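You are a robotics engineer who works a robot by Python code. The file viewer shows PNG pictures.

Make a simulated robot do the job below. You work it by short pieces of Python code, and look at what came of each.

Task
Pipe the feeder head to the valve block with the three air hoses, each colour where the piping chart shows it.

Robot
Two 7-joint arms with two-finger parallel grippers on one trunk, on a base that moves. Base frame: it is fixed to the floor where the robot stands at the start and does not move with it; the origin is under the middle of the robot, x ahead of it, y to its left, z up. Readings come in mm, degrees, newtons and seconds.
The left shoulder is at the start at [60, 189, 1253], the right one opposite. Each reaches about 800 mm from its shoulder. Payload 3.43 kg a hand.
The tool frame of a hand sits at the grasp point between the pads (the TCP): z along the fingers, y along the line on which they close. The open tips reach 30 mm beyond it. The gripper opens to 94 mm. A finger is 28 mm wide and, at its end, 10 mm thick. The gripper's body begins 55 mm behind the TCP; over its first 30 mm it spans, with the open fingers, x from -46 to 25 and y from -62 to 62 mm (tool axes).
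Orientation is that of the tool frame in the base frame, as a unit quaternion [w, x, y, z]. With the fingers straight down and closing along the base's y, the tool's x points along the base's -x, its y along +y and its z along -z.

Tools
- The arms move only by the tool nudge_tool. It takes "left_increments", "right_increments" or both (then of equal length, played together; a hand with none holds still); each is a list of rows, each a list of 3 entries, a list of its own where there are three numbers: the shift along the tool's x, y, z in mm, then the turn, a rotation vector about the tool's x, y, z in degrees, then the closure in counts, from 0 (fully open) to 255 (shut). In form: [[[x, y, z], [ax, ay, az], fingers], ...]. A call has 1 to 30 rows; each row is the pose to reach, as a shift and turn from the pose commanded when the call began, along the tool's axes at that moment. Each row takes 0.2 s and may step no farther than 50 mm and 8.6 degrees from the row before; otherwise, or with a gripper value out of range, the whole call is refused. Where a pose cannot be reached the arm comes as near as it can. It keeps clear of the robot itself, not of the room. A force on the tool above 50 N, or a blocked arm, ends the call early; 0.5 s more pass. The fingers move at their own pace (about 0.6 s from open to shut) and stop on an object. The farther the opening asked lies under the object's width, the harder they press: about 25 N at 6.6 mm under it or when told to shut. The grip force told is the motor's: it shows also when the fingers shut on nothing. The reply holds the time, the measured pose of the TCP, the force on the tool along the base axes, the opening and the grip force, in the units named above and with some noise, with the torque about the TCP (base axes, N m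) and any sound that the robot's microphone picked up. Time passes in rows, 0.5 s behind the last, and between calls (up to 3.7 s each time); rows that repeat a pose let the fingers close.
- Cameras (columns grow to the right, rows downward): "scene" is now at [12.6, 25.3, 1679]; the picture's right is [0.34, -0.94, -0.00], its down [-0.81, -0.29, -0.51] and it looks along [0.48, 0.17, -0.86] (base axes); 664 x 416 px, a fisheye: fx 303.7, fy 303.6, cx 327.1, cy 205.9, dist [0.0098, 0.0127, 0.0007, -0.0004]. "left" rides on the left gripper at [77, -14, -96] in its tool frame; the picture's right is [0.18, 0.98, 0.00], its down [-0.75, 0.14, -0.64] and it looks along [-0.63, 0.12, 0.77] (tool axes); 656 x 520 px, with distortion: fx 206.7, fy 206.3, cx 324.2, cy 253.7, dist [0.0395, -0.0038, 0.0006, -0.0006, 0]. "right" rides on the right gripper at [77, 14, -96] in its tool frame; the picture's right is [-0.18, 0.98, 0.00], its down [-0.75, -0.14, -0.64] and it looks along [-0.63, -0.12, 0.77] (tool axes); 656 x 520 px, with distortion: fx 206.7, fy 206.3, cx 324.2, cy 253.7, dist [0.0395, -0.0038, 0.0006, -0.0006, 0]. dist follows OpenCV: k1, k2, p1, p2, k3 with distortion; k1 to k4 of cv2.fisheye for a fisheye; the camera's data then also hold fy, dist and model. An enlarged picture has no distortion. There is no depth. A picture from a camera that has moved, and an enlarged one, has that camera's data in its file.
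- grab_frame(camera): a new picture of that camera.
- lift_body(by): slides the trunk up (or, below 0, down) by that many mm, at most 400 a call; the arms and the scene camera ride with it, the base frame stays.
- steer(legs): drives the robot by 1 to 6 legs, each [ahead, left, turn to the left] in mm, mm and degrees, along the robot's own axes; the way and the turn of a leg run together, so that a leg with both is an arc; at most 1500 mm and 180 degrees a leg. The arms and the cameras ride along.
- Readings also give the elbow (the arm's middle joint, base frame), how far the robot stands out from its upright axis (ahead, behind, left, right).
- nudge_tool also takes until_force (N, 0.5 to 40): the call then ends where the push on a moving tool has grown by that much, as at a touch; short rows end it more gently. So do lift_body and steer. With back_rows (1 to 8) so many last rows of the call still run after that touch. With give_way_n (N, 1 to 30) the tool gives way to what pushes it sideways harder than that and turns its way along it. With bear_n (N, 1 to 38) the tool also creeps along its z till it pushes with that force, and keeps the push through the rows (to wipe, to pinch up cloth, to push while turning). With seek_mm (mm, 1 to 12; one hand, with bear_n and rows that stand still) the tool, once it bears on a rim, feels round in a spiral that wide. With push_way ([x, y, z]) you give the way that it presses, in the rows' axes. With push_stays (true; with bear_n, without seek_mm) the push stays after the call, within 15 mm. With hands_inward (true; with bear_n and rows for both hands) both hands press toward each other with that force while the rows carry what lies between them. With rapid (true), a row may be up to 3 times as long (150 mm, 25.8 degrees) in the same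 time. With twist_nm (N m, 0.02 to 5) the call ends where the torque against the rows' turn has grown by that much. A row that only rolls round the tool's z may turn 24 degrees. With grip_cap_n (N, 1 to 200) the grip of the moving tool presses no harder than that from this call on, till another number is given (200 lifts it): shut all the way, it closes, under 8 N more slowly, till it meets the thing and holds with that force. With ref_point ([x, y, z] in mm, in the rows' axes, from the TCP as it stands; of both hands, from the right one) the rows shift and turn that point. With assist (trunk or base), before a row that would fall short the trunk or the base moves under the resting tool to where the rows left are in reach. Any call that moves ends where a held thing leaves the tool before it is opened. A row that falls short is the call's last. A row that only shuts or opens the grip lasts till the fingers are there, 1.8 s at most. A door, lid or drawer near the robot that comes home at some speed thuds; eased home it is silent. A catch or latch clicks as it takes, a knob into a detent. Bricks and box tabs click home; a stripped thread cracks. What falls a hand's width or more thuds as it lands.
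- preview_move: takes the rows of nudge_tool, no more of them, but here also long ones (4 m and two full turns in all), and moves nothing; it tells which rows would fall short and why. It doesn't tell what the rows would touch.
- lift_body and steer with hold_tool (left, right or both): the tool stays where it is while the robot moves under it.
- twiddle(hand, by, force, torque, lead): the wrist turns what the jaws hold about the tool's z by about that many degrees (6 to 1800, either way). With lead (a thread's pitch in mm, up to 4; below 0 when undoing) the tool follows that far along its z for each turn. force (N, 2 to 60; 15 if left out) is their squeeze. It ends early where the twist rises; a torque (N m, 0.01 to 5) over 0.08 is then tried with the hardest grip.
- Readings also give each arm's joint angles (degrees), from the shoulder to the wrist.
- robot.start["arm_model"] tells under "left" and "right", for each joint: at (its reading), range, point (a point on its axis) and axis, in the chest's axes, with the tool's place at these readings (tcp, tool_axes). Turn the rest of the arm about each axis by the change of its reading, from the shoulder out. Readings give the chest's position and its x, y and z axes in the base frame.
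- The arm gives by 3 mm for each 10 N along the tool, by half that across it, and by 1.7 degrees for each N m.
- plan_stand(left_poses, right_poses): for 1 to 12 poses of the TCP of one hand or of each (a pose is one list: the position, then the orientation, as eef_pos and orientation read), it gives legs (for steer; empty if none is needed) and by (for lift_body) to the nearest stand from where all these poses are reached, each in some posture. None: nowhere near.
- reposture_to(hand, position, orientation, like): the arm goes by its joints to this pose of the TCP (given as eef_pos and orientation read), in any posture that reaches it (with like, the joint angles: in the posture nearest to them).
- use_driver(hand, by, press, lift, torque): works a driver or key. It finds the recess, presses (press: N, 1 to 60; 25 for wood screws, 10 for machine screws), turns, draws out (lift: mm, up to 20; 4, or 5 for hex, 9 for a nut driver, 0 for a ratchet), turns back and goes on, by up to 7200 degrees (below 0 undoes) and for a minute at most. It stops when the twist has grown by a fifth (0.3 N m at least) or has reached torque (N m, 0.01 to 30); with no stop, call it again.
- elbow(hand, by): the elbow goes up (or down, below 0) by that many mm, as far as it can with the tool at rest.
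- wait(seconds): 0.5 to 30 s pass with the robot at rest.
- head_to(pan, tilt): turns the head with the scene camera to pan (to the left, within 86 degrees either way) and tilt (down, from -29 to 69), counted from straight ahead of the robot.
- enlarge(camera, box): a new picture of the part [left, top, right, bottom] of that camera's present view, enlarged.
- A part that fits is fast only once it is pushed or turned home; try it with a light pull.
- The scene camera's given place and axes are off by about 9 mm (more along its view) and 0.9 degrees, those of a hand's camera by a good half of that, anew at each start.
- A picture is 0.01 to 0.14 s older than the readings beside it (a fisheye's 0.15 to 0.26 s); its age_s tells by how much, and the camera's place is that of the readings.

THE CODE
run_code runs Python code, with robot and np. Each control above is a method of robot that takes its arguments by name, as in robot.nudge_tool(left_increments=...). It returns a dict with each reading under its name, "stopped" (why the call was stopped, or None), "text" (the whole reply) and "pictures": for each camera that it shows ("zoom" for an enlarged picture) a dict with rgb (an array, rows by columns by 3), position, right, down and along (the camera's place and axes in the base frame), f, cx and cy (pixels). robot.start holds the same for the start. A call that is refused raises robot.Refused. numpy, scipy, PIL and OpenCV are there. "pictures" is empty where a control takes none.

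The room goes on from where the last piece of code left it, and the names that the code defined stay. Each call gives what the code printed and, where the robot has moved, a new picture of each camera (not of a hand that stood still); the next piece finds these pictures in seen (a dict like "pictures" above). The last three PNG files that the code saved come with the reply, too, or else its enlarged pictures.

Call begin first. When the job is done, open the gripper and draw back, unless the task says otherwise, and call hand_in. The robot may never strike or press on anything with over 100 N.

Request:
begin()

```text
The code runs in /workdir/runs/start0.
time: 0.0
left_eef_pos: [446.8, 159.1, 1110.5]
left_orientation: [-0.001, 0.0, 1.0, 0.0]
left_force: [0.5, -0.5, 0.2]
left_torque: [-0.02, -0.02, -0.03]
left_gripper_width: 93.7
left_gripper_force: 0.0
left_joint angles: [-4.5, 23.2, 14.1, 103.1, 0.0, 39.5, 4.5]
left_elbow: [244.9, 172.7, 1504.6]
right_eef_pos: [386.9, -148.1, 1051.1]
right_orientation: [-0.001, -0.001, 1.0, 0.0]
right_force: [0.5, 0.8, 0.1]
right_torque: [0.0, -0.07, -0.02]
right_gripper_width: 93.8
right_gripper_force: 0.0
right_joint angles: [-7.2, 21.1, 22.3, 114.1, 0.0, 22.5, 7.2]
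right_elbow: [249.8, -166.2, 1491.4]
trunk travel left (down, up): [-825.0, 165.0]
robot x, y, heading: [-2.4, 0.1, 0.0]
stands out: [492.0, 230.0, 259.0, 262.0]
chest position: [2.7, -0.5, 1252.2]
chest axes: [[1.0, 0.0, -0.0016], [0.0, 1.0, 0.0], [0.0016, 0.0, 1.0]]
head pan, tilt: [19.9, 59.1]
at 0 s; pictures: scene, right, left
```

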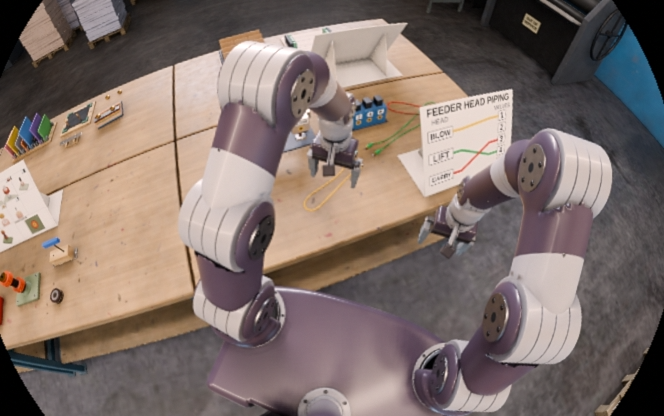

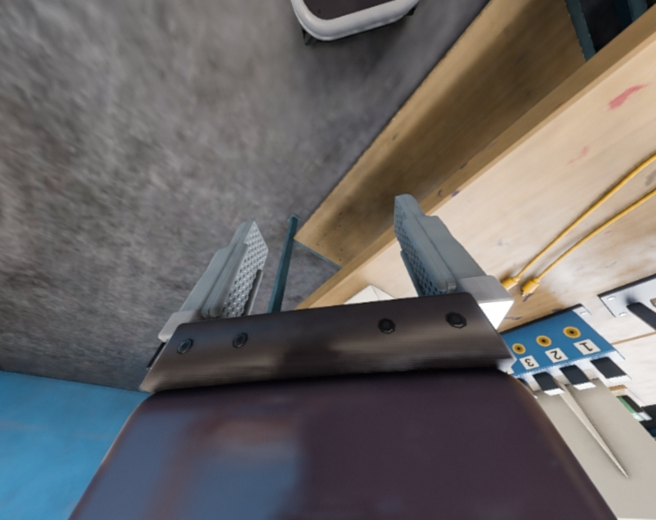

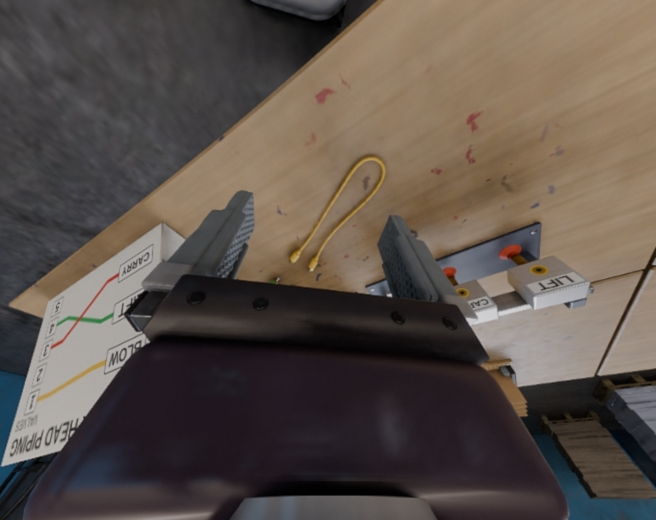

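```python
print(robot.start.keys())
print(robot.start['arm_model'])
for k,v in robot.start['pictures'].items():
    print(k,{a:b for a,b in v.items() if a!='rgb'})
r=robot.enlarge(camera='scene',box=[400,70,530,210])
r=robot.enlarge(camera='scene',box=[270,60,430,220])
```

```text
dict_keys(['stopped', 'text', 'time', 'left_eef_pos', 'left_orientation', 'left_force', 'left_torque', 'left_gripper_width', 'left_gripper_force', 'left_joint angles', 'left_elbow', 'right_eef_pos', 'right_orientation', 'right_force', 'right_torque', 'right_gripper_width', 'right_gripper_force', 'right_joint angles', 'right_elbow', 'trunk travel left (down, up)', 'robot x, y, heading', 'stands out', 'chest position', 'chest axes', 'head pan, tilt', 'pictures', 'arm_model'])
{'left': {'at': [-4.53, 23.21, 14.08, 103.11, -0.01, 39.55, 4.54], 'range': [[-129.0, 129.0], [-18.0, 155.0], [-26.0, 95.0], [2.0, 147.0], [-164.0, 164.0], [-115.0, 55.0], [-172.0, 172.0]], 'point': [[58.1, 188.8, -99.5], [57.9, 188.8, 0.5], [120.1, 183.8, 146.5], [243.3, 174.0, 252.0], [325.0, 167.6, 207.5], [442.1, 158.3, 66.0], [442.3, 158.3, -4.0]], 'axis': [[-0.0016, 0.0, 1.0], [0.079, 0.9969, 0.0002], [0.079, 0.9969, 0.0002], [0.079, 0.9969, 0.0002], [-0.6366, 0.0503, 0.7696], [0.0791, 0.9969, 0.0003], [-0.0024, -0.0001, 1.0]], 'slides': [False, False, False, False, False, False, False], 'tcp': [442.6, 158.3, -139.0], 'tool_axes': [[-1.0, 0.0, -0.0024], [0.0, 1.0, 0.0001], [0.0024, 0.0001, -1.0]]}, 'right': {'at': [-7.18, 21.1, 22.29, 114.1, -0.01, 22.48, 7.18], 'range': [[-129.0, 129.0], [-18.0, 155.0], [-26.0, 95.0], [2.0, 147.0], [-164.0, 164.0], [-115.0, 55.0], [-172.0, 172.0]], 'point': [[58.1, -188.9, -99.5], [57.9, -188.9, 0.5], [114.4, -181.7, 148.7], [247.5, -165.0, 240.5], [312.2, -156.8, 173.9], [382.4, -148.0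, 4.1], [382.5, -148.0, -65.9]], 'axis': [[0.0016, 0.0, -1.0], [-0.125, 0.9922, -0.0002], [-0.125, 0.9922, -0.0002], [-0.125, 0.9922, -0.0002], [0.3814, 0.0479, -0.9232], [-0.1251, 0.9921, -0.0002], [0.0023, 0.0001, -1.0]], 'slides': [False, False, False, False, False, False, False], 'tcp': [382.8, -148.0, -200.9], 'tool_axes': [[-1.0, 0.0, -0.0023], [0.0, 1.0, 0.0001], [0.0023, 0.0001, -1.0]]}}
scene {'position': array([  12.6,   25.3, 1679. ]), 'right': array([ 3.400e-01, -9.404e-01, -5.000e-04]), 'down': array([-0.808 , -0.2919, -0.5118]), 'along': array([ 0.4812,  0.1745, -0.8591]), 'f': 303.7, 'cx': 327.1, 'cy': 205.9, 'fy': 303.6, 'dist': array([ 0.0098,  0.0127,  0.0007, -0.0004]), 'model': 'fisheye', 'age_s': 0.209}
right {'position': array([ 310.5, -133.1, 1145.3]), 'right': array([1.837e-01, 9.830e-01, 4.000e-04]), 'down': array([ 0.7534, -0.141 ,  0.6423]), 'along': array([ 0.6314, -0.1177, -0.7664]), 'f': 206.7, 'cx': 324.2, 'cy': 253.7, 'fy': 206.3, 'dist': array([ 0.0395, -0.0038,  0.0006, -0.0006,  0.    ]), 'model': 'radial', 'age_s': 0.103}
left {'position': array([ 370.8,  143.1, 1208.3]), 'right': array([-0.1849,  0.9828,  0.0019]), 'down': array([0.7546, 0.1407, 0.6409]), 'along': array([ 0.6297,  0.1199, -0.7677]), 'f': 206.7, 'cx': 324.2, 'cy': 253.7, 'fy': 206.3, 'dist': array([ 0.0395, -0.0038,  0.0006, -0.0006,  0.    ]), 'model': 'radial', 'age_s': 0.078}
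at 0 s; pictures: 002_zoom.png, 003_zoom.png
```

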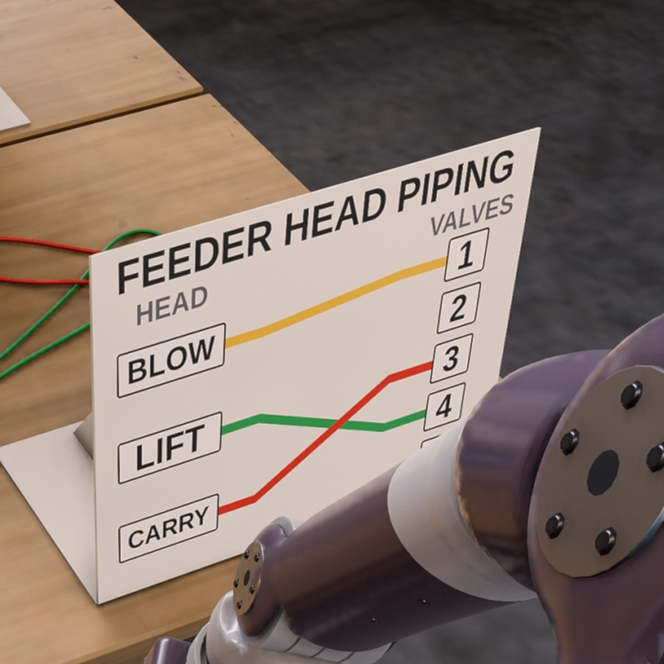

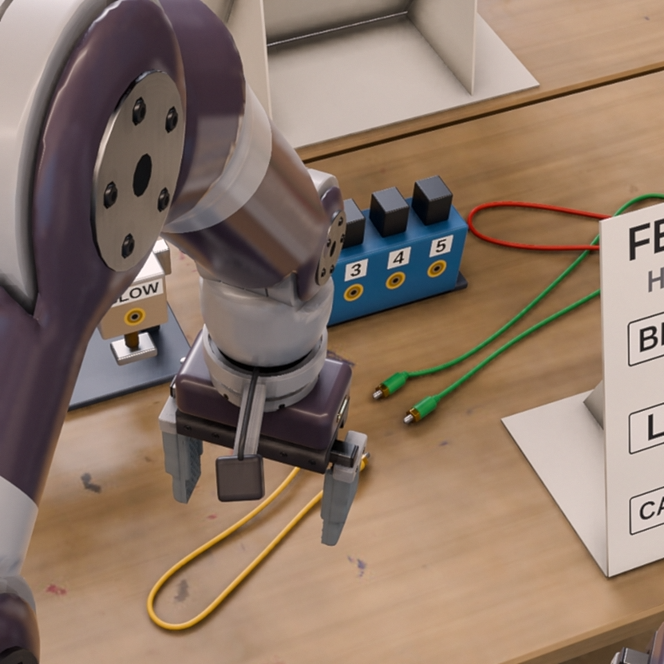

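```python
import cv2, numpy as np
from scipy.spatial.transform import Rotation as Rot
from PIL import Image, ImageDraw
np.set_printoptions(precision=2,suppress=True,linewidth=150)
def ray(p,u,v):
    K=np.array([[p['f'],0,p['cx']],[0,p.get('fy',p['f']),p['cy']],[0,0,1.]])
    pt=np.array([[[u,v]]],float)
    m=p.get('model')
    if m=='fisheye': x,y=cv2.fisheye.undistortPoints(pt,K,np.array(p['dist']))[0,0]
    elif m=='radial': x,y=cv2.undistortPointsIter(pt,K,np.array(p['dist']),None,None,(3,100,1e-9))[0,0]
    else: x,y=(u-p['cx'])/p['f'],(v-p['cy'])/p.get('fy',p['f'])
    d=x*np.array(p['right'])+y*np.array(p['down'])+np.array(p['along'])
    return np.array(p['position'],float),d/np.linalg.norm(d)
def proj(p,P):
    P=np.atleast_2d(P)-p['position']
    Q=np.stack([P@p['right'],P@p['down'],P@p['along']],1)
    K=np.array([[p['f'],0,p['cx']],[0,p.get('fy',p['f']),p['cy']],[0,0,1.]])
    m=p.get('model')
    if m=='fisheye': o=cv2.fisheye.projectPoints(Q[None],np.zeros(3),np.zeros(3),K,np.array(p['dist']))[0].reshape(-1,2)
    else: o=cv2.projectPoints(Q,np.zeros(3),np.zeros(3),K,np.array(p['dist']) if m=='radial' else np.zeros(5))[0].reshape(-1,2)
    return o if len(o)>1 else o[0]
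def onz(p,u,v,z):
    o,d=ray(p,u,v); return o+d*(z-o[2])/d[2]
def tri(*obs):
    A=np.zeros((3,3));b=np.zeros(3);R=[]
    for p,u,v in obs:
        o,d=ray(p,u,v);M=np.eye(3)-np.outer(d,d);A+=M;b+=M@o;R.append((M,o))
    X=np.linalg.solve(A,b)
    return X,[round(float(np.linalg.norm(M@(X-o))),1) for M,o in R]
S=robot.start['pictures']
print(tri((S['scene'],308,209),(S['left'],378,158)))
print(tri((S['left'],294,258),(S['right'],509,283)))
print(tri((S['left'],313,265),(S['right'],529,288)))
print(tri((S['left'],164,224),(S['scene'],426,197)))
print({a:b for a,b in r['pictures']['zoom'].items() if a!='rgb'})
```

```text
(array([453.3 , 250.95, 835.64]), [0.5, 0.5])
(array([647.87, 135.34, 893.26]), [2.8, 2.8])
(array([666.63, 175.26, 890.57]), [0.4, 0.4])
(array([ 615.45, -102.61,  875.47]), [9.7, 9.7])
{'position': array([  12.6,   25.3, 1679. ]), 'right': array([ 0.34, -0.94, -0.  ]), 'down': array([-0.81, -0.29, -0.51]), 'along': array([ 0.48,  0.17, -0.86]), 'f': 1125.9, 'cx': 233.0, 'cy': 609.5, 'age_s': 0.209}
at 0 s; pictures: none, as the robot has not moved
```

```python
z=885
for uv in [(380,2),(200,158),(12,304)]: print('edge',onz(S['left'],*uv,z))
for uv in [(195,297),(420,215),(10,350),(442,72)]: print('edge scene',onz(S['scene'],*uv,z))
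for n,uv in [('chart',(426,197)),('chart back',(397,156)),('block R',(388,122)),('green plug',(367,147))]: print(n,onz(S['scene'],*uv,z))
for n,uv in [('plate',(541,222)),('plate',(366,286)),('loop',(378,158))]: print(n,onz(S['left'],*uv,z))
ST={'last':robot.start}
def q2R(q): return Rot.from_quat([q[1],q[2],q[3],q[0]]).as_matrix()
def R2q(R):
    x,y,z,w=Rot.from_matrix(R).as_quat(); return [w,x,y,z]
def upd(r):
    ST['last']=r; return r
def pose(h,r=None):
    r=r or ST['last']
    return np.array(r[h+'_eef_pos'],float),q2R(r[h+'_orientation'])
GR={'left':0,'right':0}
def brief(r,hs=('left','right')):
    print('t',r['time'],'stopped:',r['stopped'])
    for h in hs:
        p,R=pose(h,r)
        print(h,p,'x',R[:,0],'z',R[:,2],'F',r[h+'_force'],'T',r[h+'_torque'],'w',r[h+'_gripper_width'],'g',r[h+'_gripper_force'])
    for l in r['text'].split('\n'):
        if not any(l.startswith(k) for k in ['time','left_','right_','trunk','robot x','stands','chest','head pan']): print('  |',l)
def rows_to(h,P,R=None,g=None,step=35,ang=7,hold=0,n=None):
    p0,R0=pose(h)
    if R is None: R=R0
    if g is None: g=GR[h]
    d=R0.T@(np.array(P,float)-p0); rv=Rot.from_matrix(R0.T@R).as_rotvec(degrees=True)
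    if n is None: n=max(1,int(np.ceil(max(np.linalg.norm(d)/step,np.linalg.norm(rv)/ang))))
    rows=[[list(map(float,d*(i+1)/n)),list(map(float,rv*(i+1)/n)),int(g)] for i in range(n)]
    return rows+[rows[-1]]*hold
def go(h,P,R=None,g=None,step=35,ang=7,hold=0,quiet=False,**kw):
    rows=rows_to(h,P,R,g,step,ang,hold)
    if g is not None: GR[h]=g
    r=upd(robot.nudge_tool(**{h+'_increments':rows},**kw))
    if not quiet: brief(r,(h,))
    return r
p,R=pose('left')
print(robot.preview_move(left_increments=rows_to('left',[330,470,1200]))['text'])
```

```text
edge [307.16 187.93 885.  ]
edge [491.34 -16.15 885.  ]
edge [ 920.84 -497.7   885.  ]
edge scene [ 52.68 433.25 885.  ]
edge scene [523.89 -93.81 885.  ]
edge scene [-493.97 1050.65  885.  ]
edge scene [1357.6   -80.32  885.  ]
chart [ 596.47 -100.68  885.  ]
chart back [729.56  26.89 885.  ]
block R [886.77  94.81 885.  ]
green plug [731.39 136.71 885.  ]
plate [494.67 554.03 885.  ]
plate [714.92 307.92 885.  ]
loop [442.43 237.11 885.  ]
every row is in reach
at 0 s; pictures: scene
```

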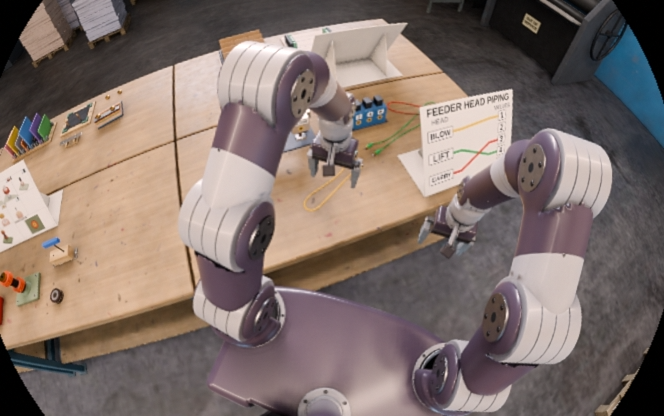

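```python
r=go('left',[250,520,1200])
r=upd(robot.head_to(pan=20,tilt=48))
a=robot.enlarge(camera='scene',box=[230,110,450,290])
```

```text
t 3.8 stopped: None
left [ 249.2  521.1 1201.2] x [-1.  0.  0.] z [-0.  0. -1.] F [0.5, -0.3, 0.2] T [0.03, 0.01, 0.0] w 93.7 g 0.1
  | left joints allow a turn about the tool's z of: [110.0, -230.0]
at 5 s; pictures: scene, left, 008_zoom.png
```

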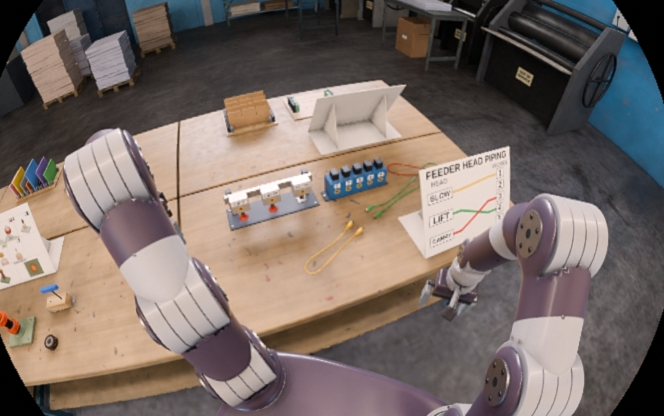

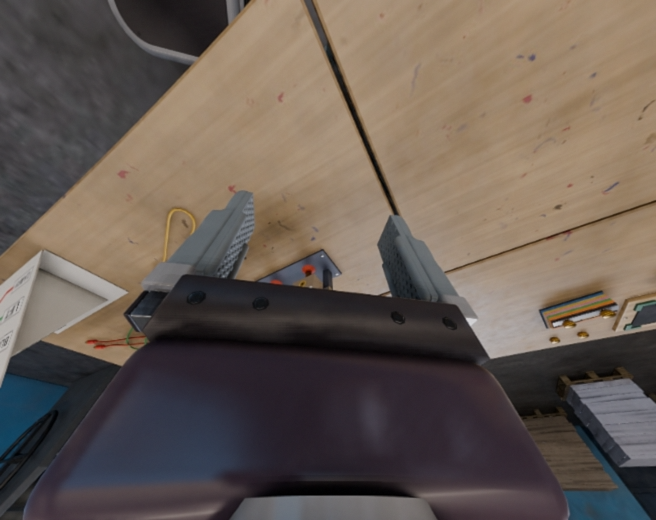

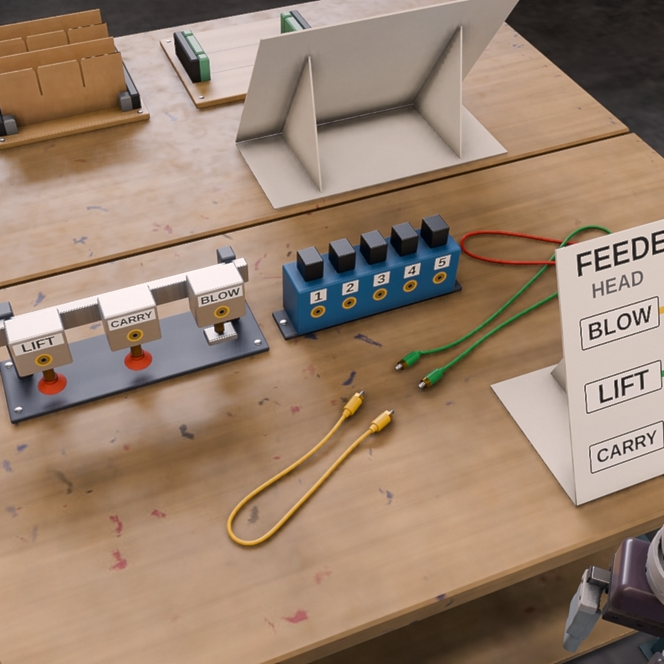

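```python
Z0=a['pictures']['zoom']
a1=robot.enlarge(camera='scene',box=[218,160,328,240])['pictures']['zoom']
a2=robot.enlarge(camera='scene',box=[318,145,398,215])['pictures']['zoom']
a3=robot.enlarge(camera='scene',box=[335,190,395,250])['pictures']['zoom']
```

```text
at 5 s; pictures: 010_zoom.png, 011_zoom.png, 012_zoom.png
```

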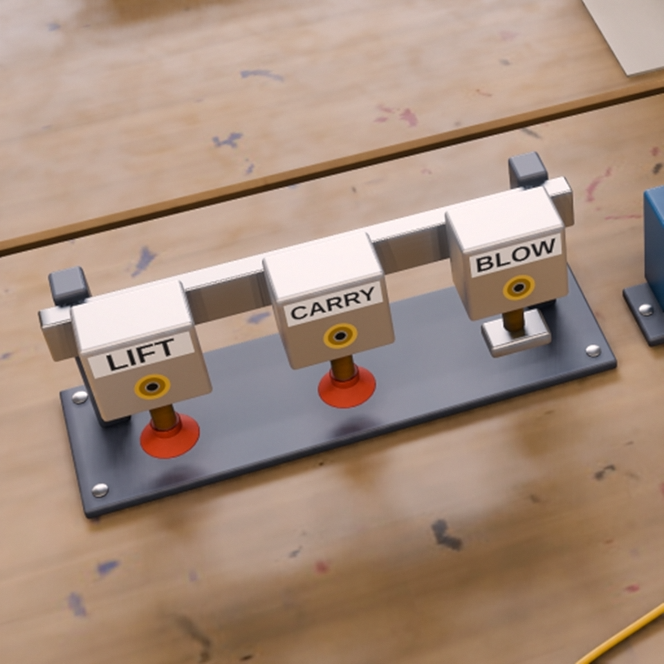

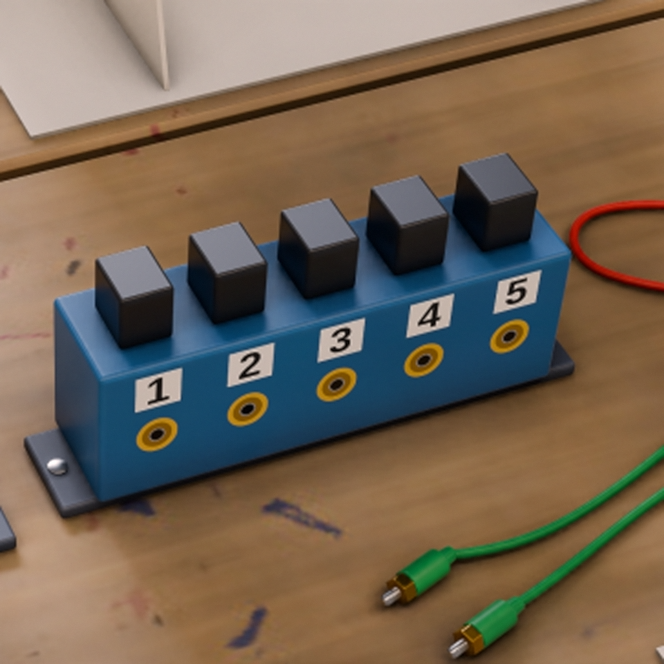

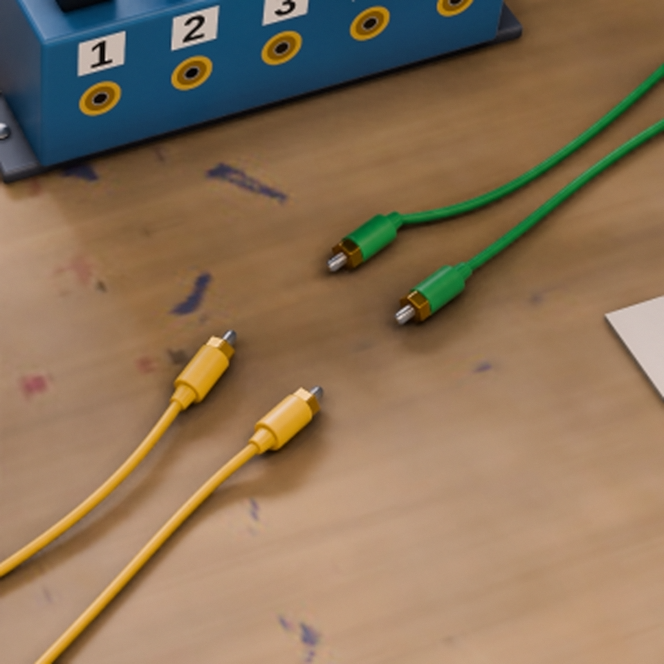

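```python
L1=seen['left']; S1=seen['scene']
U=np.array([0.667,-0.745,0]);N=np.array([0.745,0.667,0])
def un(P): return np.array([P@U,P@N,P[2]])
print(tri((S['left'],541,222),(L1,322,250)), tri((S['left'],378,158),(L1,178,208)))
for n,uv in [('red plug',(87,342)),('red plug',(95,347)),('chart fl',(41,250)),('chart bl',(127,292))]: print(n,un(onz(L1,*uv,885)))
print('chart top',tri((S['scene'],513,90),(S['left'],2,466)))
r=go('right',[330,-230,1220])
r=go('left',[300,330,1200])
r=upd(robot.steer(legs=[[-30,0,0],[0,0,41.8]]))
brief(r); print(r['robot x, y, heading'],r['stands out'])
```

```text
(array([498.69, 561.58, 881.26]), [2.7, 2.7]) (array([442.33, 237.08, 884.85]), [0.1, 0.1])
red plug [896.63 668.41 885.  ]
red plug [915.17 702.97 885.  ]
chart fl [494.35 395.41 885.  ]
chart bl [488.79 584.67 885.  ]
chart top (array([ 978.17, -303.24, 1140.71]), [9.5, 9.5])
t 7.1 stopped: None
right [ 330.  -229.9 1219. ] x [-1. -0.  0.] z [-0. -0. -1.] F [0.4, 0.3, 0.4] T [-0.01, 0.0, 0.04] w 93.8 g 0.1
  | right joints allow a turn about the tool's z of: [180.0, -160.0]
t 8.8 stopped: None
left [ 298.4  327.6 1198.9] x [-1.  0.  0.] z [-0.  0. -1.] F [-0.3, 0.2, 0.9] T [-0.03, -0.03, -0.02] w 93.7 g 0.0
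  | left joints allow a turn about the tool's z of: [140.0, -200.0]
t 11.4 stopped: None
left [ -32.4  443.9 1198.8] x [-0.74 -0.68 -0.  ] z [ 0. -0. -1.] F [-0.4, -0.2, -0.2] T [0.01, 0.02, 0.0] w 93.7 g 0.1
right [ 369.8   53.8 1218.6] x [-0.74 -0.68  0.  ] z [-0. -0. -1.] F [0.1, -0.2, 0.4] T [-0.02, 0.0, 0.0] w 93.8 g 0.0
[-31.0, 0.4, 42.8] [376.0, 258.0, 390.0, 293.0]
at 11 s; pictures: scene, right, left
```

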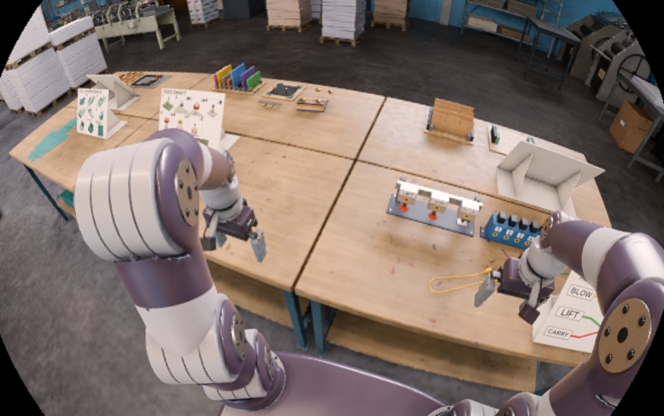

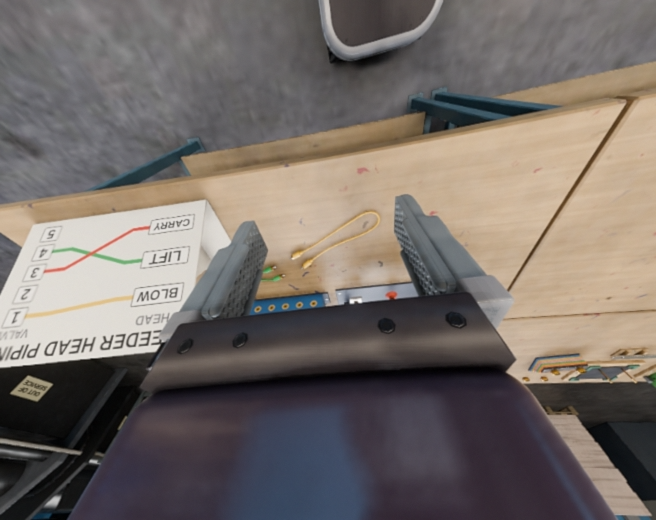

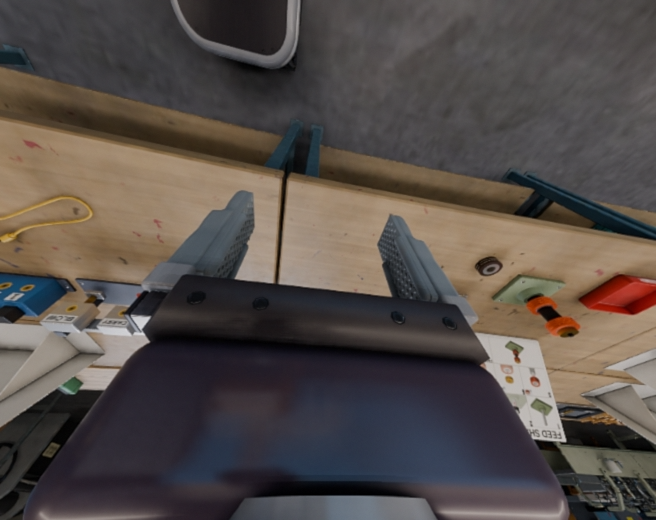

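```python
R2=seen['right'];L2=seen['left'];S2=seen['scene']
for zz in (100,200,300):
    print(zz,un(onz(R2,352,60,zz)),un(onz(L2,270,68,zz)), 'shelf',un(onz(R2,300,136,zz)))
print('edge',un(onz(R2,40,201,885)),un(onz(R2,600,100,885)),un(onz(L2,10,118,885)),un(onz(L2,640,240,885)))
print(un(np.array([-31,0.4,0])))
print('chart',un(onz(R2,206,200,885)),un(onz(R2,33,225,885)))
r=upd(robot.lift_body(by=100))
r=upd(robot.head_to(pan=-55,tilt=50))
```

```text
100 [ 69.33 201.39 100.  ] [-104.2   214.47  100.  ] shelf [355.39 433.55 100.  ]
200 [ 79.39 204.06 200.  ] [-123.54  212.84  200.  ] shelf [341.92 417.12 200.  ]
300 [ 89.44 206.72 300.  ] [-142.88  211.21  300.  ] shelf [328.45 400.69 300.  ]
edge [828.1  340.01 885.  ] [-238.08  345.08  885.  ] [144.34 353.59 885.  ] [-1108.64   345.1    885.  ]
[-20.97 -22.83   0.  ]
chart [484.62 391.79 885.  ] [903.53 388.42 885.  ]
at 15 s; pictures: scene, right, left
```

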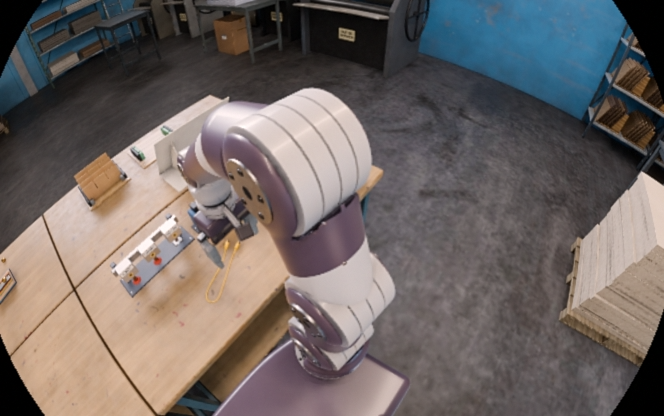

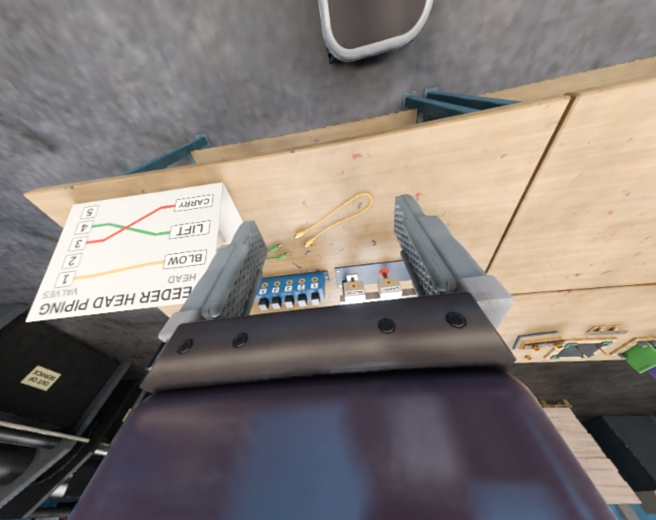

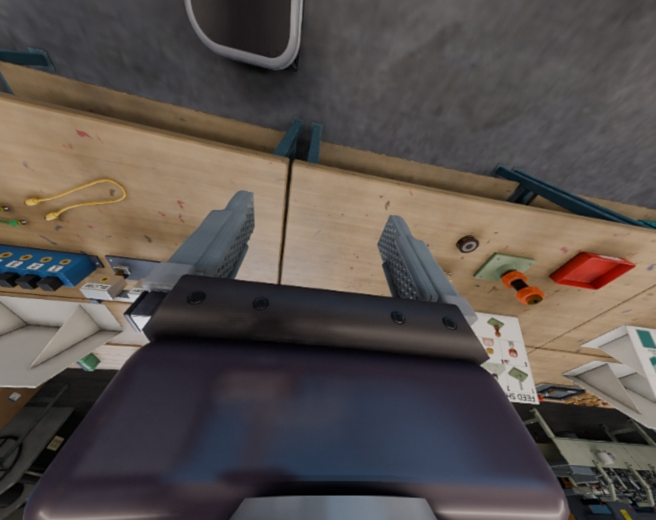

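```python
r=upd(robot.steer(legs=[[0,0,-1],[0,-430,0],[90,0,0]]))
brief(r); xyh=r['robot x, y, heading'];print(xyh,un(np.array([xyh[0],xyh[1],0])))
r=upd(robot.head_to(pan=0,tilt=50))
```

```text
t 19.3 stopped: None
left [ 329.   184.6 1298.3] x [-0.75 -0.67  0.  ] z [-0. -0. -1.] F [-0.4, -0.1, 0.2] T [0.0, -0.03, 0.0] w 93.7 g 0.1
right [ 724.1 -211.7 1318.8] x [-0.75 -0.67 -0.  ] z [ 0.  0. -1.] F [0.2, 0.2, -0.7] T [-0.01, -0.03, 0.03] w 93.8 g 0.1
[323.4, -261.0, 41.5] [410.15  66.85   0.  ]
at 21 s; pictures: scene, right, left
```

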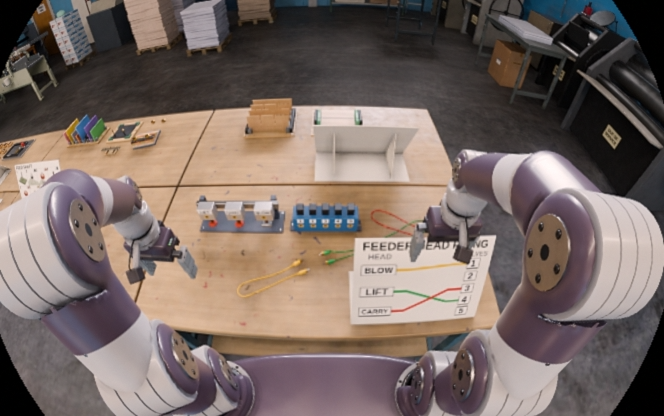

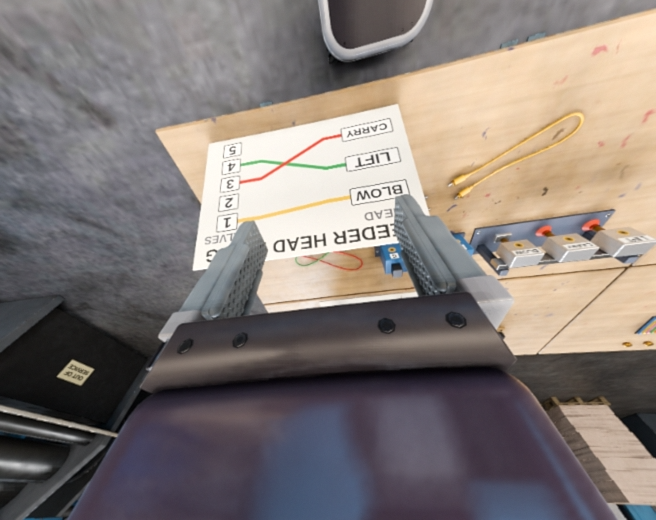

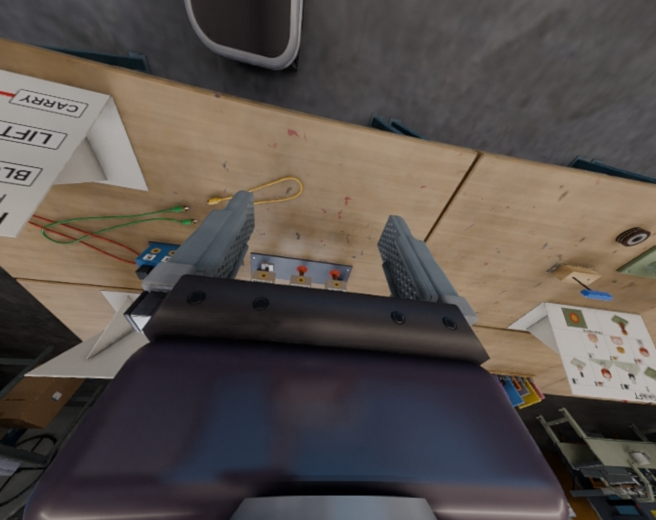

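```python
U=np.array([np.sin(np.radians(41.8)),-np.cos(np.radians(41.8)),0]);N=np.array([np.cos(np.radians(41.8)),np.sin(np.radians(41.8)),0]);Zv=np.array([0,0,1.])
def T(u,n,z): return u*U+n*N+z*Zv
def Rt(yaw=0,tilt=0):
    # yaw: heading of tool -x, counted left from N; tilt: fingers lean toward that heading
    a=np.radians(yaw);f=np.cos(a)*N-np.sin(a)*U;l=np.cross(Zv,f);t=np.radians(tilt)
    z=-Zv*np.cos(t)+f*np.sin(t);return np.stack([np.cross(l,z),l,z],1)
def brief(r,hs=('left','right')):
    print('t',r['time'],'stopped:',r['stopped'])
    for h in hs:
        p,R=pose(h,r)
        f=np.cross(R[:,1],Zv); yaw=np.degrees(np.arctan2(-f@U,f@N)); f/=np.linalg.norm(f); tilt=np.degrees(np.arctan2(R[:,2]@f,-R[2,2]))
        print(h,'unz',un(p),'yaw %.1f tilt %.1f roll %.1f'%(yaw,tilt,np.degrees(np.arcsin(R[2,1]))),'F',un(np.array(r[h+'_force'])),'T',un(np.array(r[h+'_torque'])),'w',r[h+'_gripper_width'],'g',r[h+'_gripper_force'],'J',r[h+'_joint angles'])
    for l in r['text'].split('\n'):
        if not any(l.startswith(k) for k in ['time','left_','right_','trunk','robot x','stands','chest','head pan']): print('  |',l)
R3=seen['right'];L3=seen['left'];S3=seen['scene']
X,e=tri((R3,193,270),(S3,497,236));print('chart top right',un(X),e)
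X,e=tri((L3,14,237),(S3,355,238));print('chart top left',un(X),e)
print(robot.preview_move(right_increments=rows_to('right',T(720,690,1290),Rt(0,15)))['text'])
```

```text
chart top right [ 851.64  491.35 1198.16] [3.4, 3.4]
chart top left [ 480.42  533.71 1147.48] [6.0, 6.0]
every row is in reach
at 21 s; pictures: scene
```

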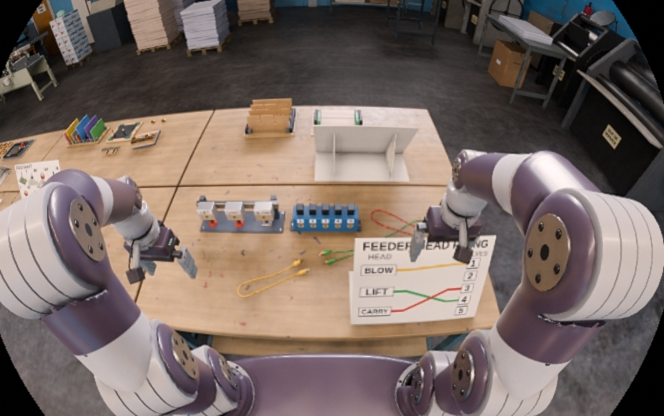

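```python
r=go('right',T(720,690,1290),Rt(0,15))
b1=robot.enlarge(camera='right',box=[200,120,440,300])['pictures']['zoom']
```

```text
t 23.3 stopped: None
right unz [ 716.9   680.59 1288.9 ] yaw 0.1 tilt 14.4 roll 0.1 F [-0.28 -0.02  0.5 ] T [-0.04  0.03  0.01] w 93.8 g 0.1 J [13.4, 44.7, 1.1, 64.5, 4.3, 55.8, -15.6]
  | right hand out of reach, approached as far as the arm can: row 9 (row 9: joint 6 at its end (1 is at the shoulder); short by 9.0 mm and 0.0 degrees)
  | right joints allow a turn about the tool's z of: [180.0, -150.0]
at 23 s; pictures: scene, right, 026_zoom.png
```

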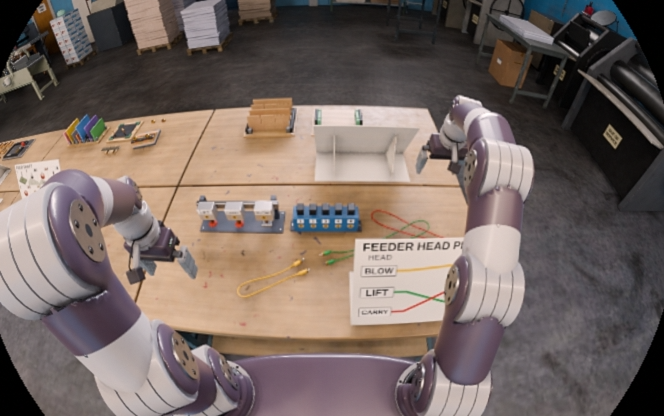

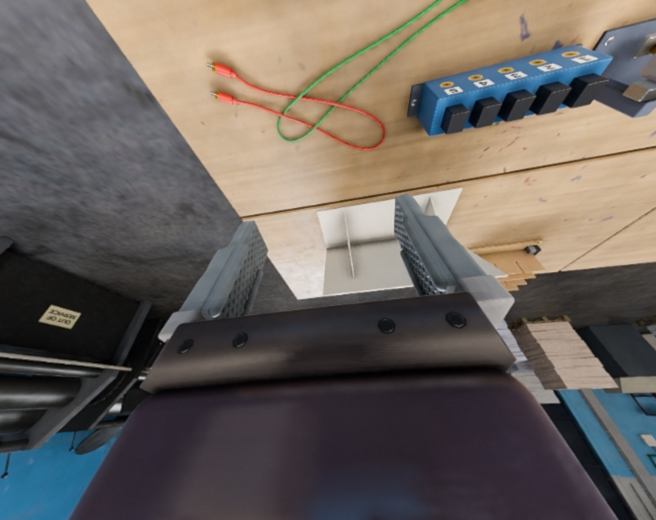

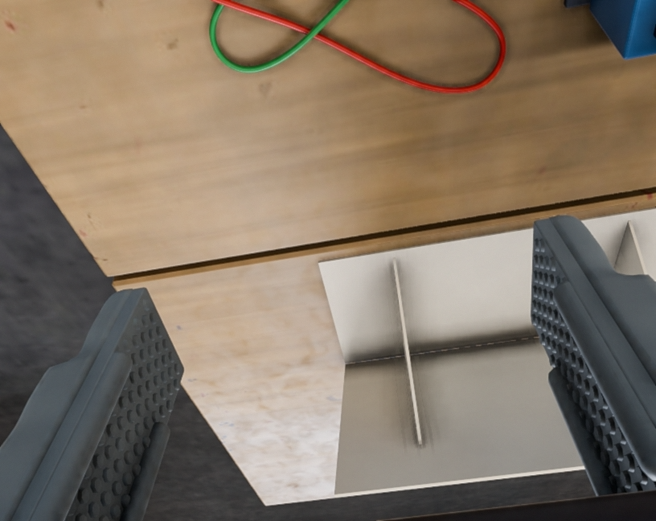

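```python
R4=seen['right']
b1=robot.enlarge(camera='right',box=[255,70,365,157])['pictures']['zoom']
b2=robot.enlarge(camera='right',box=[190,40,300,127])['pictures']['zoom']
b3=robot.enlarge(camera='right',box=[400,0,640,190])['pictures']['zoom']
for n,uv in [('red1 tip',(207,64)),('red1 back',(236,75)),('red2 tip',(211,94)),('red2 back',(238,102)),('red loop',(385,133)),('green loop',(285,139)),('table corner',(242,217)),('table edge',(85,0))]: print(n,un(onz(R4,*uv,888)))
```

```text
red1 tip [890.03 654.88 888.  ]
red1 back [850.77 675.52 888.  ]
red2 tip [908.64 692.25 888.  ]
red2 back [867.42 711.67 888.  ]
red loop [587.19 822.15 888.  ]
green loop [803.09 791.17 888.  ]
table corner [1004.7   984.04  888.  ]
table edge [1008.75  571.22  888.  ]
at 23 s; pictures: 028_zoom.png, 029_zoom.png, 030_zoom.png
```

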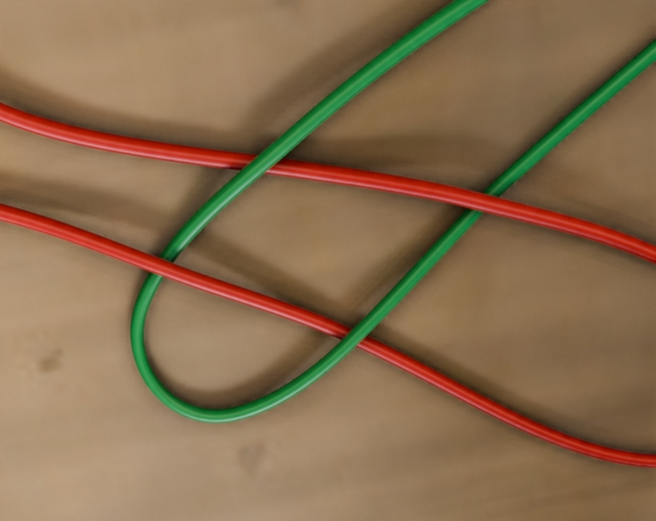

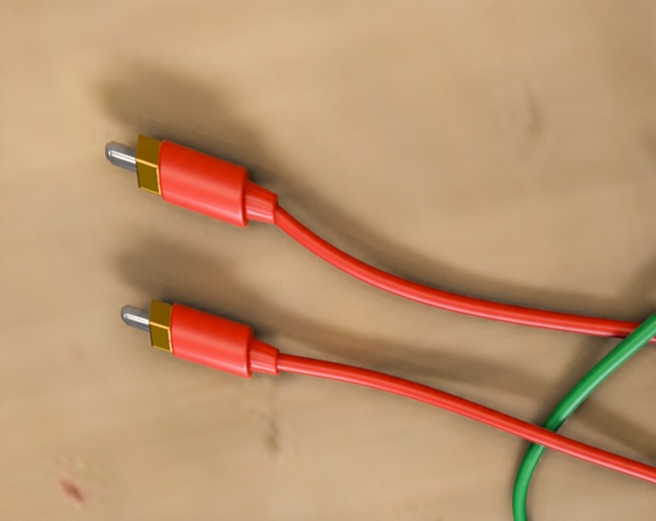

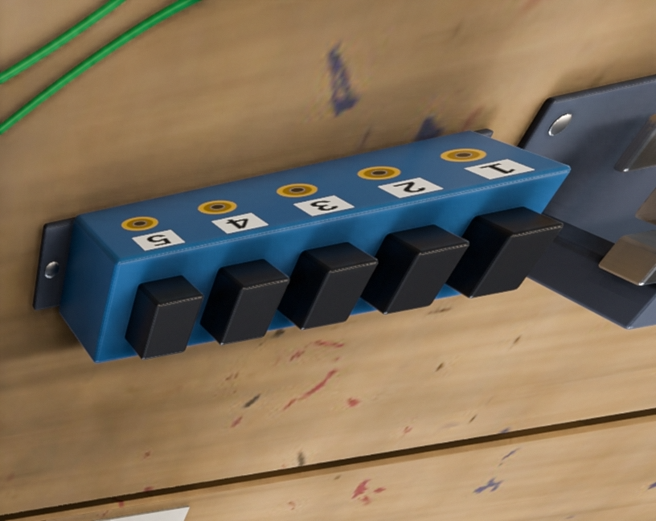

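```python
for zz in (100,200,300):
    print(zz,un(onz(R2,322,10,zz))[0]+21,un(onz(L2,299,10,zz))[0]+21)
r=go('right',T(560,560,1310),Rt(0,25))
r=upd(robot.steer(legs=[[0,290,0.3],[25,0,0]]))
brief(r); xyh=r['robot x, y, heading'];print(xyh,un(np.array([xyh[0],xyh[1],0])))
```

```text
100 191.33323852951028 -185.70355392623657
200 193.07030747917395 -196.48476209517543
300 194.80737642883759 -207.26597026411432
t 25.1 stopped: None
right unz [ 560.85  562.16 1309.4 ] yaw 0.1 tilt 25.0 roll -0.0 F [-0.82 -0.61 -0.5 ] T [-0.01  0.01  0.03] w 93.8 g 0.1 J [-6.3, 8.6, 14.2, 106.6, -6.3, 25.8, 11.2]
  | right joints allow a turn about the tool's z of: [160.0, -180.0]
t 28.2 stopped: None
left unz [-207.49  393.71 1297.3 ] yaw 0.0 tilt -0.3 roll -0.0 F [ 0.27  0.16 -0.4 ] T [-0.04  0.01  0.  ] w 93.7 g 0.0 J [30.2, -3.3, 13.2, 122.4, 0.0, 47.7, -30.2]
right unz [ 271.19  590.02 1310.2 ] yaw 0.3 tilt 24.8 roll -0.1 F [-0.51  0.18  0.3 ] T [-0.02 -0.01 -0.03] w 93.8 g 0.1 J [-6.2, 8.7, 14.1, 106.5, -6.1, 25.9, 10.9]
[149.6, -30.1, 41.9] [122.15  91.46   0.  ]
at 28 s; pictures: scene, right, left
```

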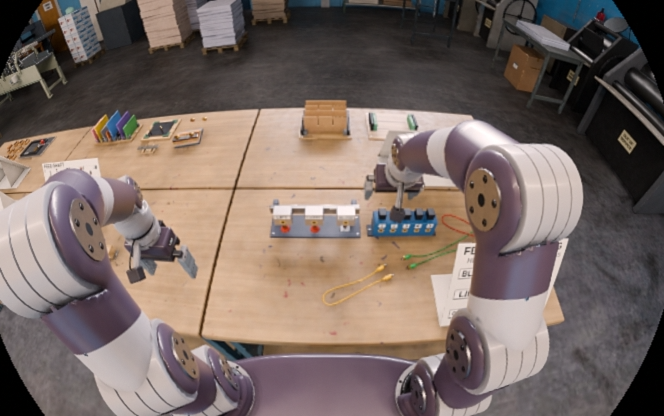

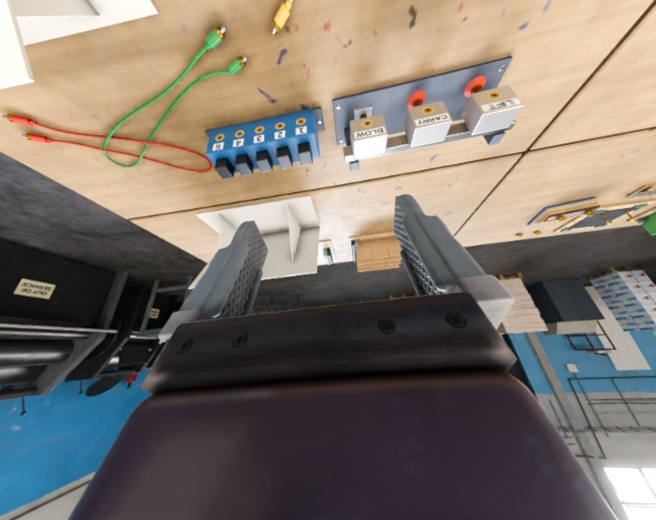

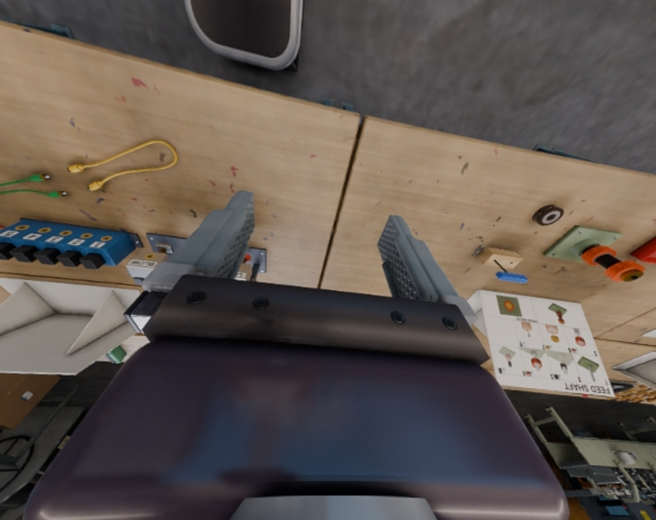

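```python
R5=seen['right'];S5=seen['scene']
rough={}
for n,o in {'LIFT':[(Z0,44,359),(R5,494,96)],'CARRY':[(Z0,135,335),(R5,427,110)],'BLOW':[(Z0,221,312),(R5,367,123)],'1':[(Z0,318,311),(R5,301,121)],'5':[(Z0,439,278),(R5,220,137)]}.items():
    X,e=tri(*o);rough[n]=X;print(n,un(X),e)
r=go('right',T(260,600,1150),Rt(0,20))
r=upd(robot.lift_body(by=-100));brief(r,('right',))
```

```text
LIFT [-33.74 751.17 961.86] [7.0, 7.0]
CARRY [ 75.04 756.56 952.2 ] [5.7, 5.7]
BLOW [186.4  765.17 940.12] [4.8, 4.8]
1 [325.55 774.35 877.39] [2.2, 2.2]
5 [527.89 786.72 857.98] [4.7, 4.7]
t 30.3 stopped: None
right unz [ 262.15  598.51 1151.1 ] yaw 0.1 tilt 20.0 roll 0.1 F [ 0.74  0.68 -0.6 ] T [0. 0. 0.] w 93.8 g 0.0 J [-7.1, 26.3, 25.4, 99.4, -15.2, 9.0, 21.7]
  | right joints allow a turn about the tool's z of: [150.0, -200.0]
t 32.1 stopped: None
right unz [ 262.26  599.08 1051.3 ] yaw 0.1 tilt 20.2 roll 0.2 F [-0.17 -0.79 -0.3 ] T [-0.04 -0.03  0.04] w 93.8 g 0.0 J [-7.1, 26.8, 25.0, 99.8, -15.7, 8.6, 22.2]
at 32 s; pictures: scene, right, left
```

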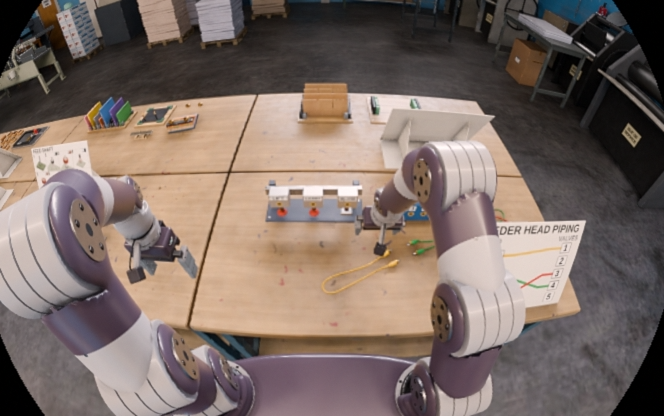

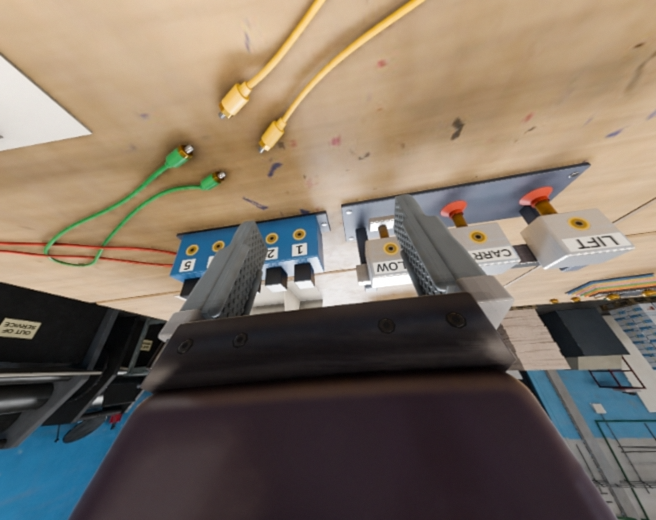

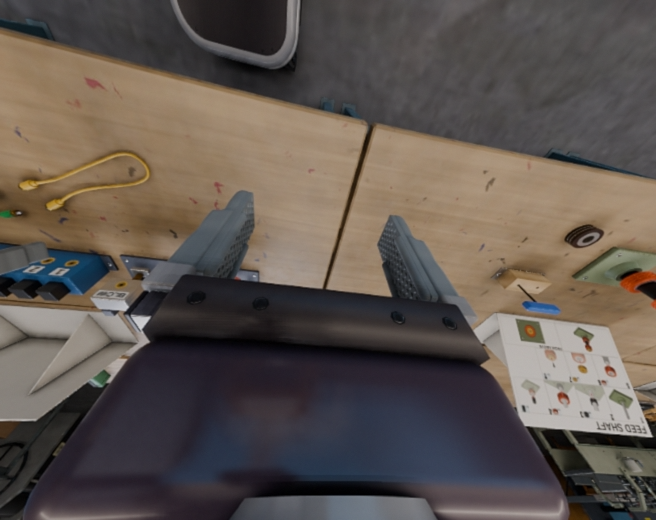

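```python
R6=seen['right']
for n,o in {'LIFT':[(R6,578,223),(R5,494,96)],'CARRY':[(R6,478,237),(R5,427,110)],'BLOW':[(R6,391,248),(R5,367,123)],'1':[(R6,300,234),(R5,301,121)],'2':[(R6,272,238),(R5,280,126)],'4':[(R6,218,246),(R5,239,133)],'5':[(R6,192,250),(R5,220,137)]}.items():
    X,e=tri(*o);rough[n]=X;print(n,un(X),e)
rough['3']=(rough['2']+rough['4'])/2
def zoomat(cam,uv,w=110):
    W,H=(664,416) if cam=='scene' else (656,520)
    h=w*520/656 if cam!='scene' else w
    l=min(max(0,uv[0]-w/2),W-w);t=min(max(0,uv[1]-h/2),H-h)
    r=robot.enlarge(camera=cam,box=[int(l),int(t),int(l+w),int(t+h)])
    return r['pictures']['zoom']
def ring(z,P,rmm=8.0):
    im=z['rgb'];hsv=cv2.cvtColor(im,cv2.COLOR_RGB2HSV).astype(int)
    m=((hsv[...,0]>=12)&(hsv[...,0]<=32)&(hsv[...,1]>150)&(hsv[...,2]>50)).astype(np.uint8)
    m=cv2.morphologyEx(m,cv2.MORPH_CLOSE,np.ones((3,3),np.uint8))
    c0=proj(z,P);sc=z['f']/((P-z['position'])@z['along'])
    best=None
    for c in cv2.findContours(m,cv2.RETR_EXTERNAL,cv2.CHAIN_APPROX_NONE)[0]:
        if len(c)<30: continue
        e=cv2.fitEllipse(c);(x,y),(a,b),an=e
        A=cv2.contourArea(c)
        if not(0.93<A/(np.pi*a*b/4+1e-9)<1.05): continue
        pts=c[:,0].astype(float)-[x,y];t=np.radians(an);q=pts@np.array([[np.cos(t),-np.sin(t)],[np.sin(t),np.cos(t)]])
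        res=np.std(np.hypot(q[:,0]/(a/2),q[:,1]/(b/2)))
        if res>0.035 or not(10<b/sc<30): continue
        d=np.hypot(x-c0[0],y-c0[1])/sc
        if d<16 and (best is None or d<best[0]): best=(d,x,y,a/sc,b/sc,res)
    return best
def sheet(ims,name='sheet.png',cols=4,s=0.5):
    ims=[cv2.resize(i,(int(656*s),int(520*s))) for i in ims]
    while len(ims)%cols: ims.append(np.zeros_like(ims[0]))
    Image.fromarray(np.vstack([np.hstack(ims[i:i+cols]) for i in range(0,len(ims),cols)])).save(name)
OBS=[]
def survey(h,names=None,show=True):
    rs=[robot.grab_frame(camera=h) for i in range(1)]
    p=rs[0]['pictures'][h];ims=[];out={}
    tp,tR=pose(h)
    for n in (names or rough):
        P=rough[n]
        if (P-p['position'])@p['along']<20: continue
        uv=proj(p,P)
        if not(15<uv[0]<640 and 15<uv[1]<300): continue
        z=zoomat(h,uv);b=ring(z,P);im=z['rgb'].copy()
        if b:
            cv2.drawMarker(im,(int(b[1]),int(b[2])),(255,0,0),0,30,2)
            OBS.append(dict(h=h,n=n,z={k:v for k,v in z.items() if k!='rgb'},uv=b[1:3],tp=tp,tR=tR,view=ST['last']['time']));out[n]=np.round(b,2)
        ims.append(im)
    if show and ims: sheet(ims)
    return out
o=survey('right');print(o)
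print(robot.grab_frame(camera='right').keys())
```

```text
LIFT [-33.76 754.29 969.02] [0.0, 0.0]
CARRY [ 80.28 749.16 972.15] [0.3, 0.3]
BLOW [188.64 749.97 969.88] [0.4, 0.4]
1 [317.65 748.89 922.48] [0.4, 0.4]
2 [364.45 751.48 919.88] [0.2, 0.2]
4 [454.07 747.45 922.1 ] [0.5, 0.5]
5 [497.8  746.97 922.86] [0.1, 0.1]
{'LIFT': array([  1.15, 343.85, 268.17,  14.65,  26.61,   0.01]), 'CARRY': array([  0.55, 339.66, 262.78,  15.59,  22.96,   0.01]), 'BLOW': array([  0.56, 335.26, 266.03,  16.88,  20.67,   0.01]), '1': array([  1.  , 327.67, 264.83,  15.37,  19.58,   0.01]), '5': array([  0.23, 322.59, 263.07,  13.33,  21.11,   0.01]), '2': array([  0.79, 328.86, 265.47,  15.14,  20.06,   0.01])}
dict_keys(['stopped', 'text', 'taken', 'pictures'])
at 32 s; pictures: sheet.png
```

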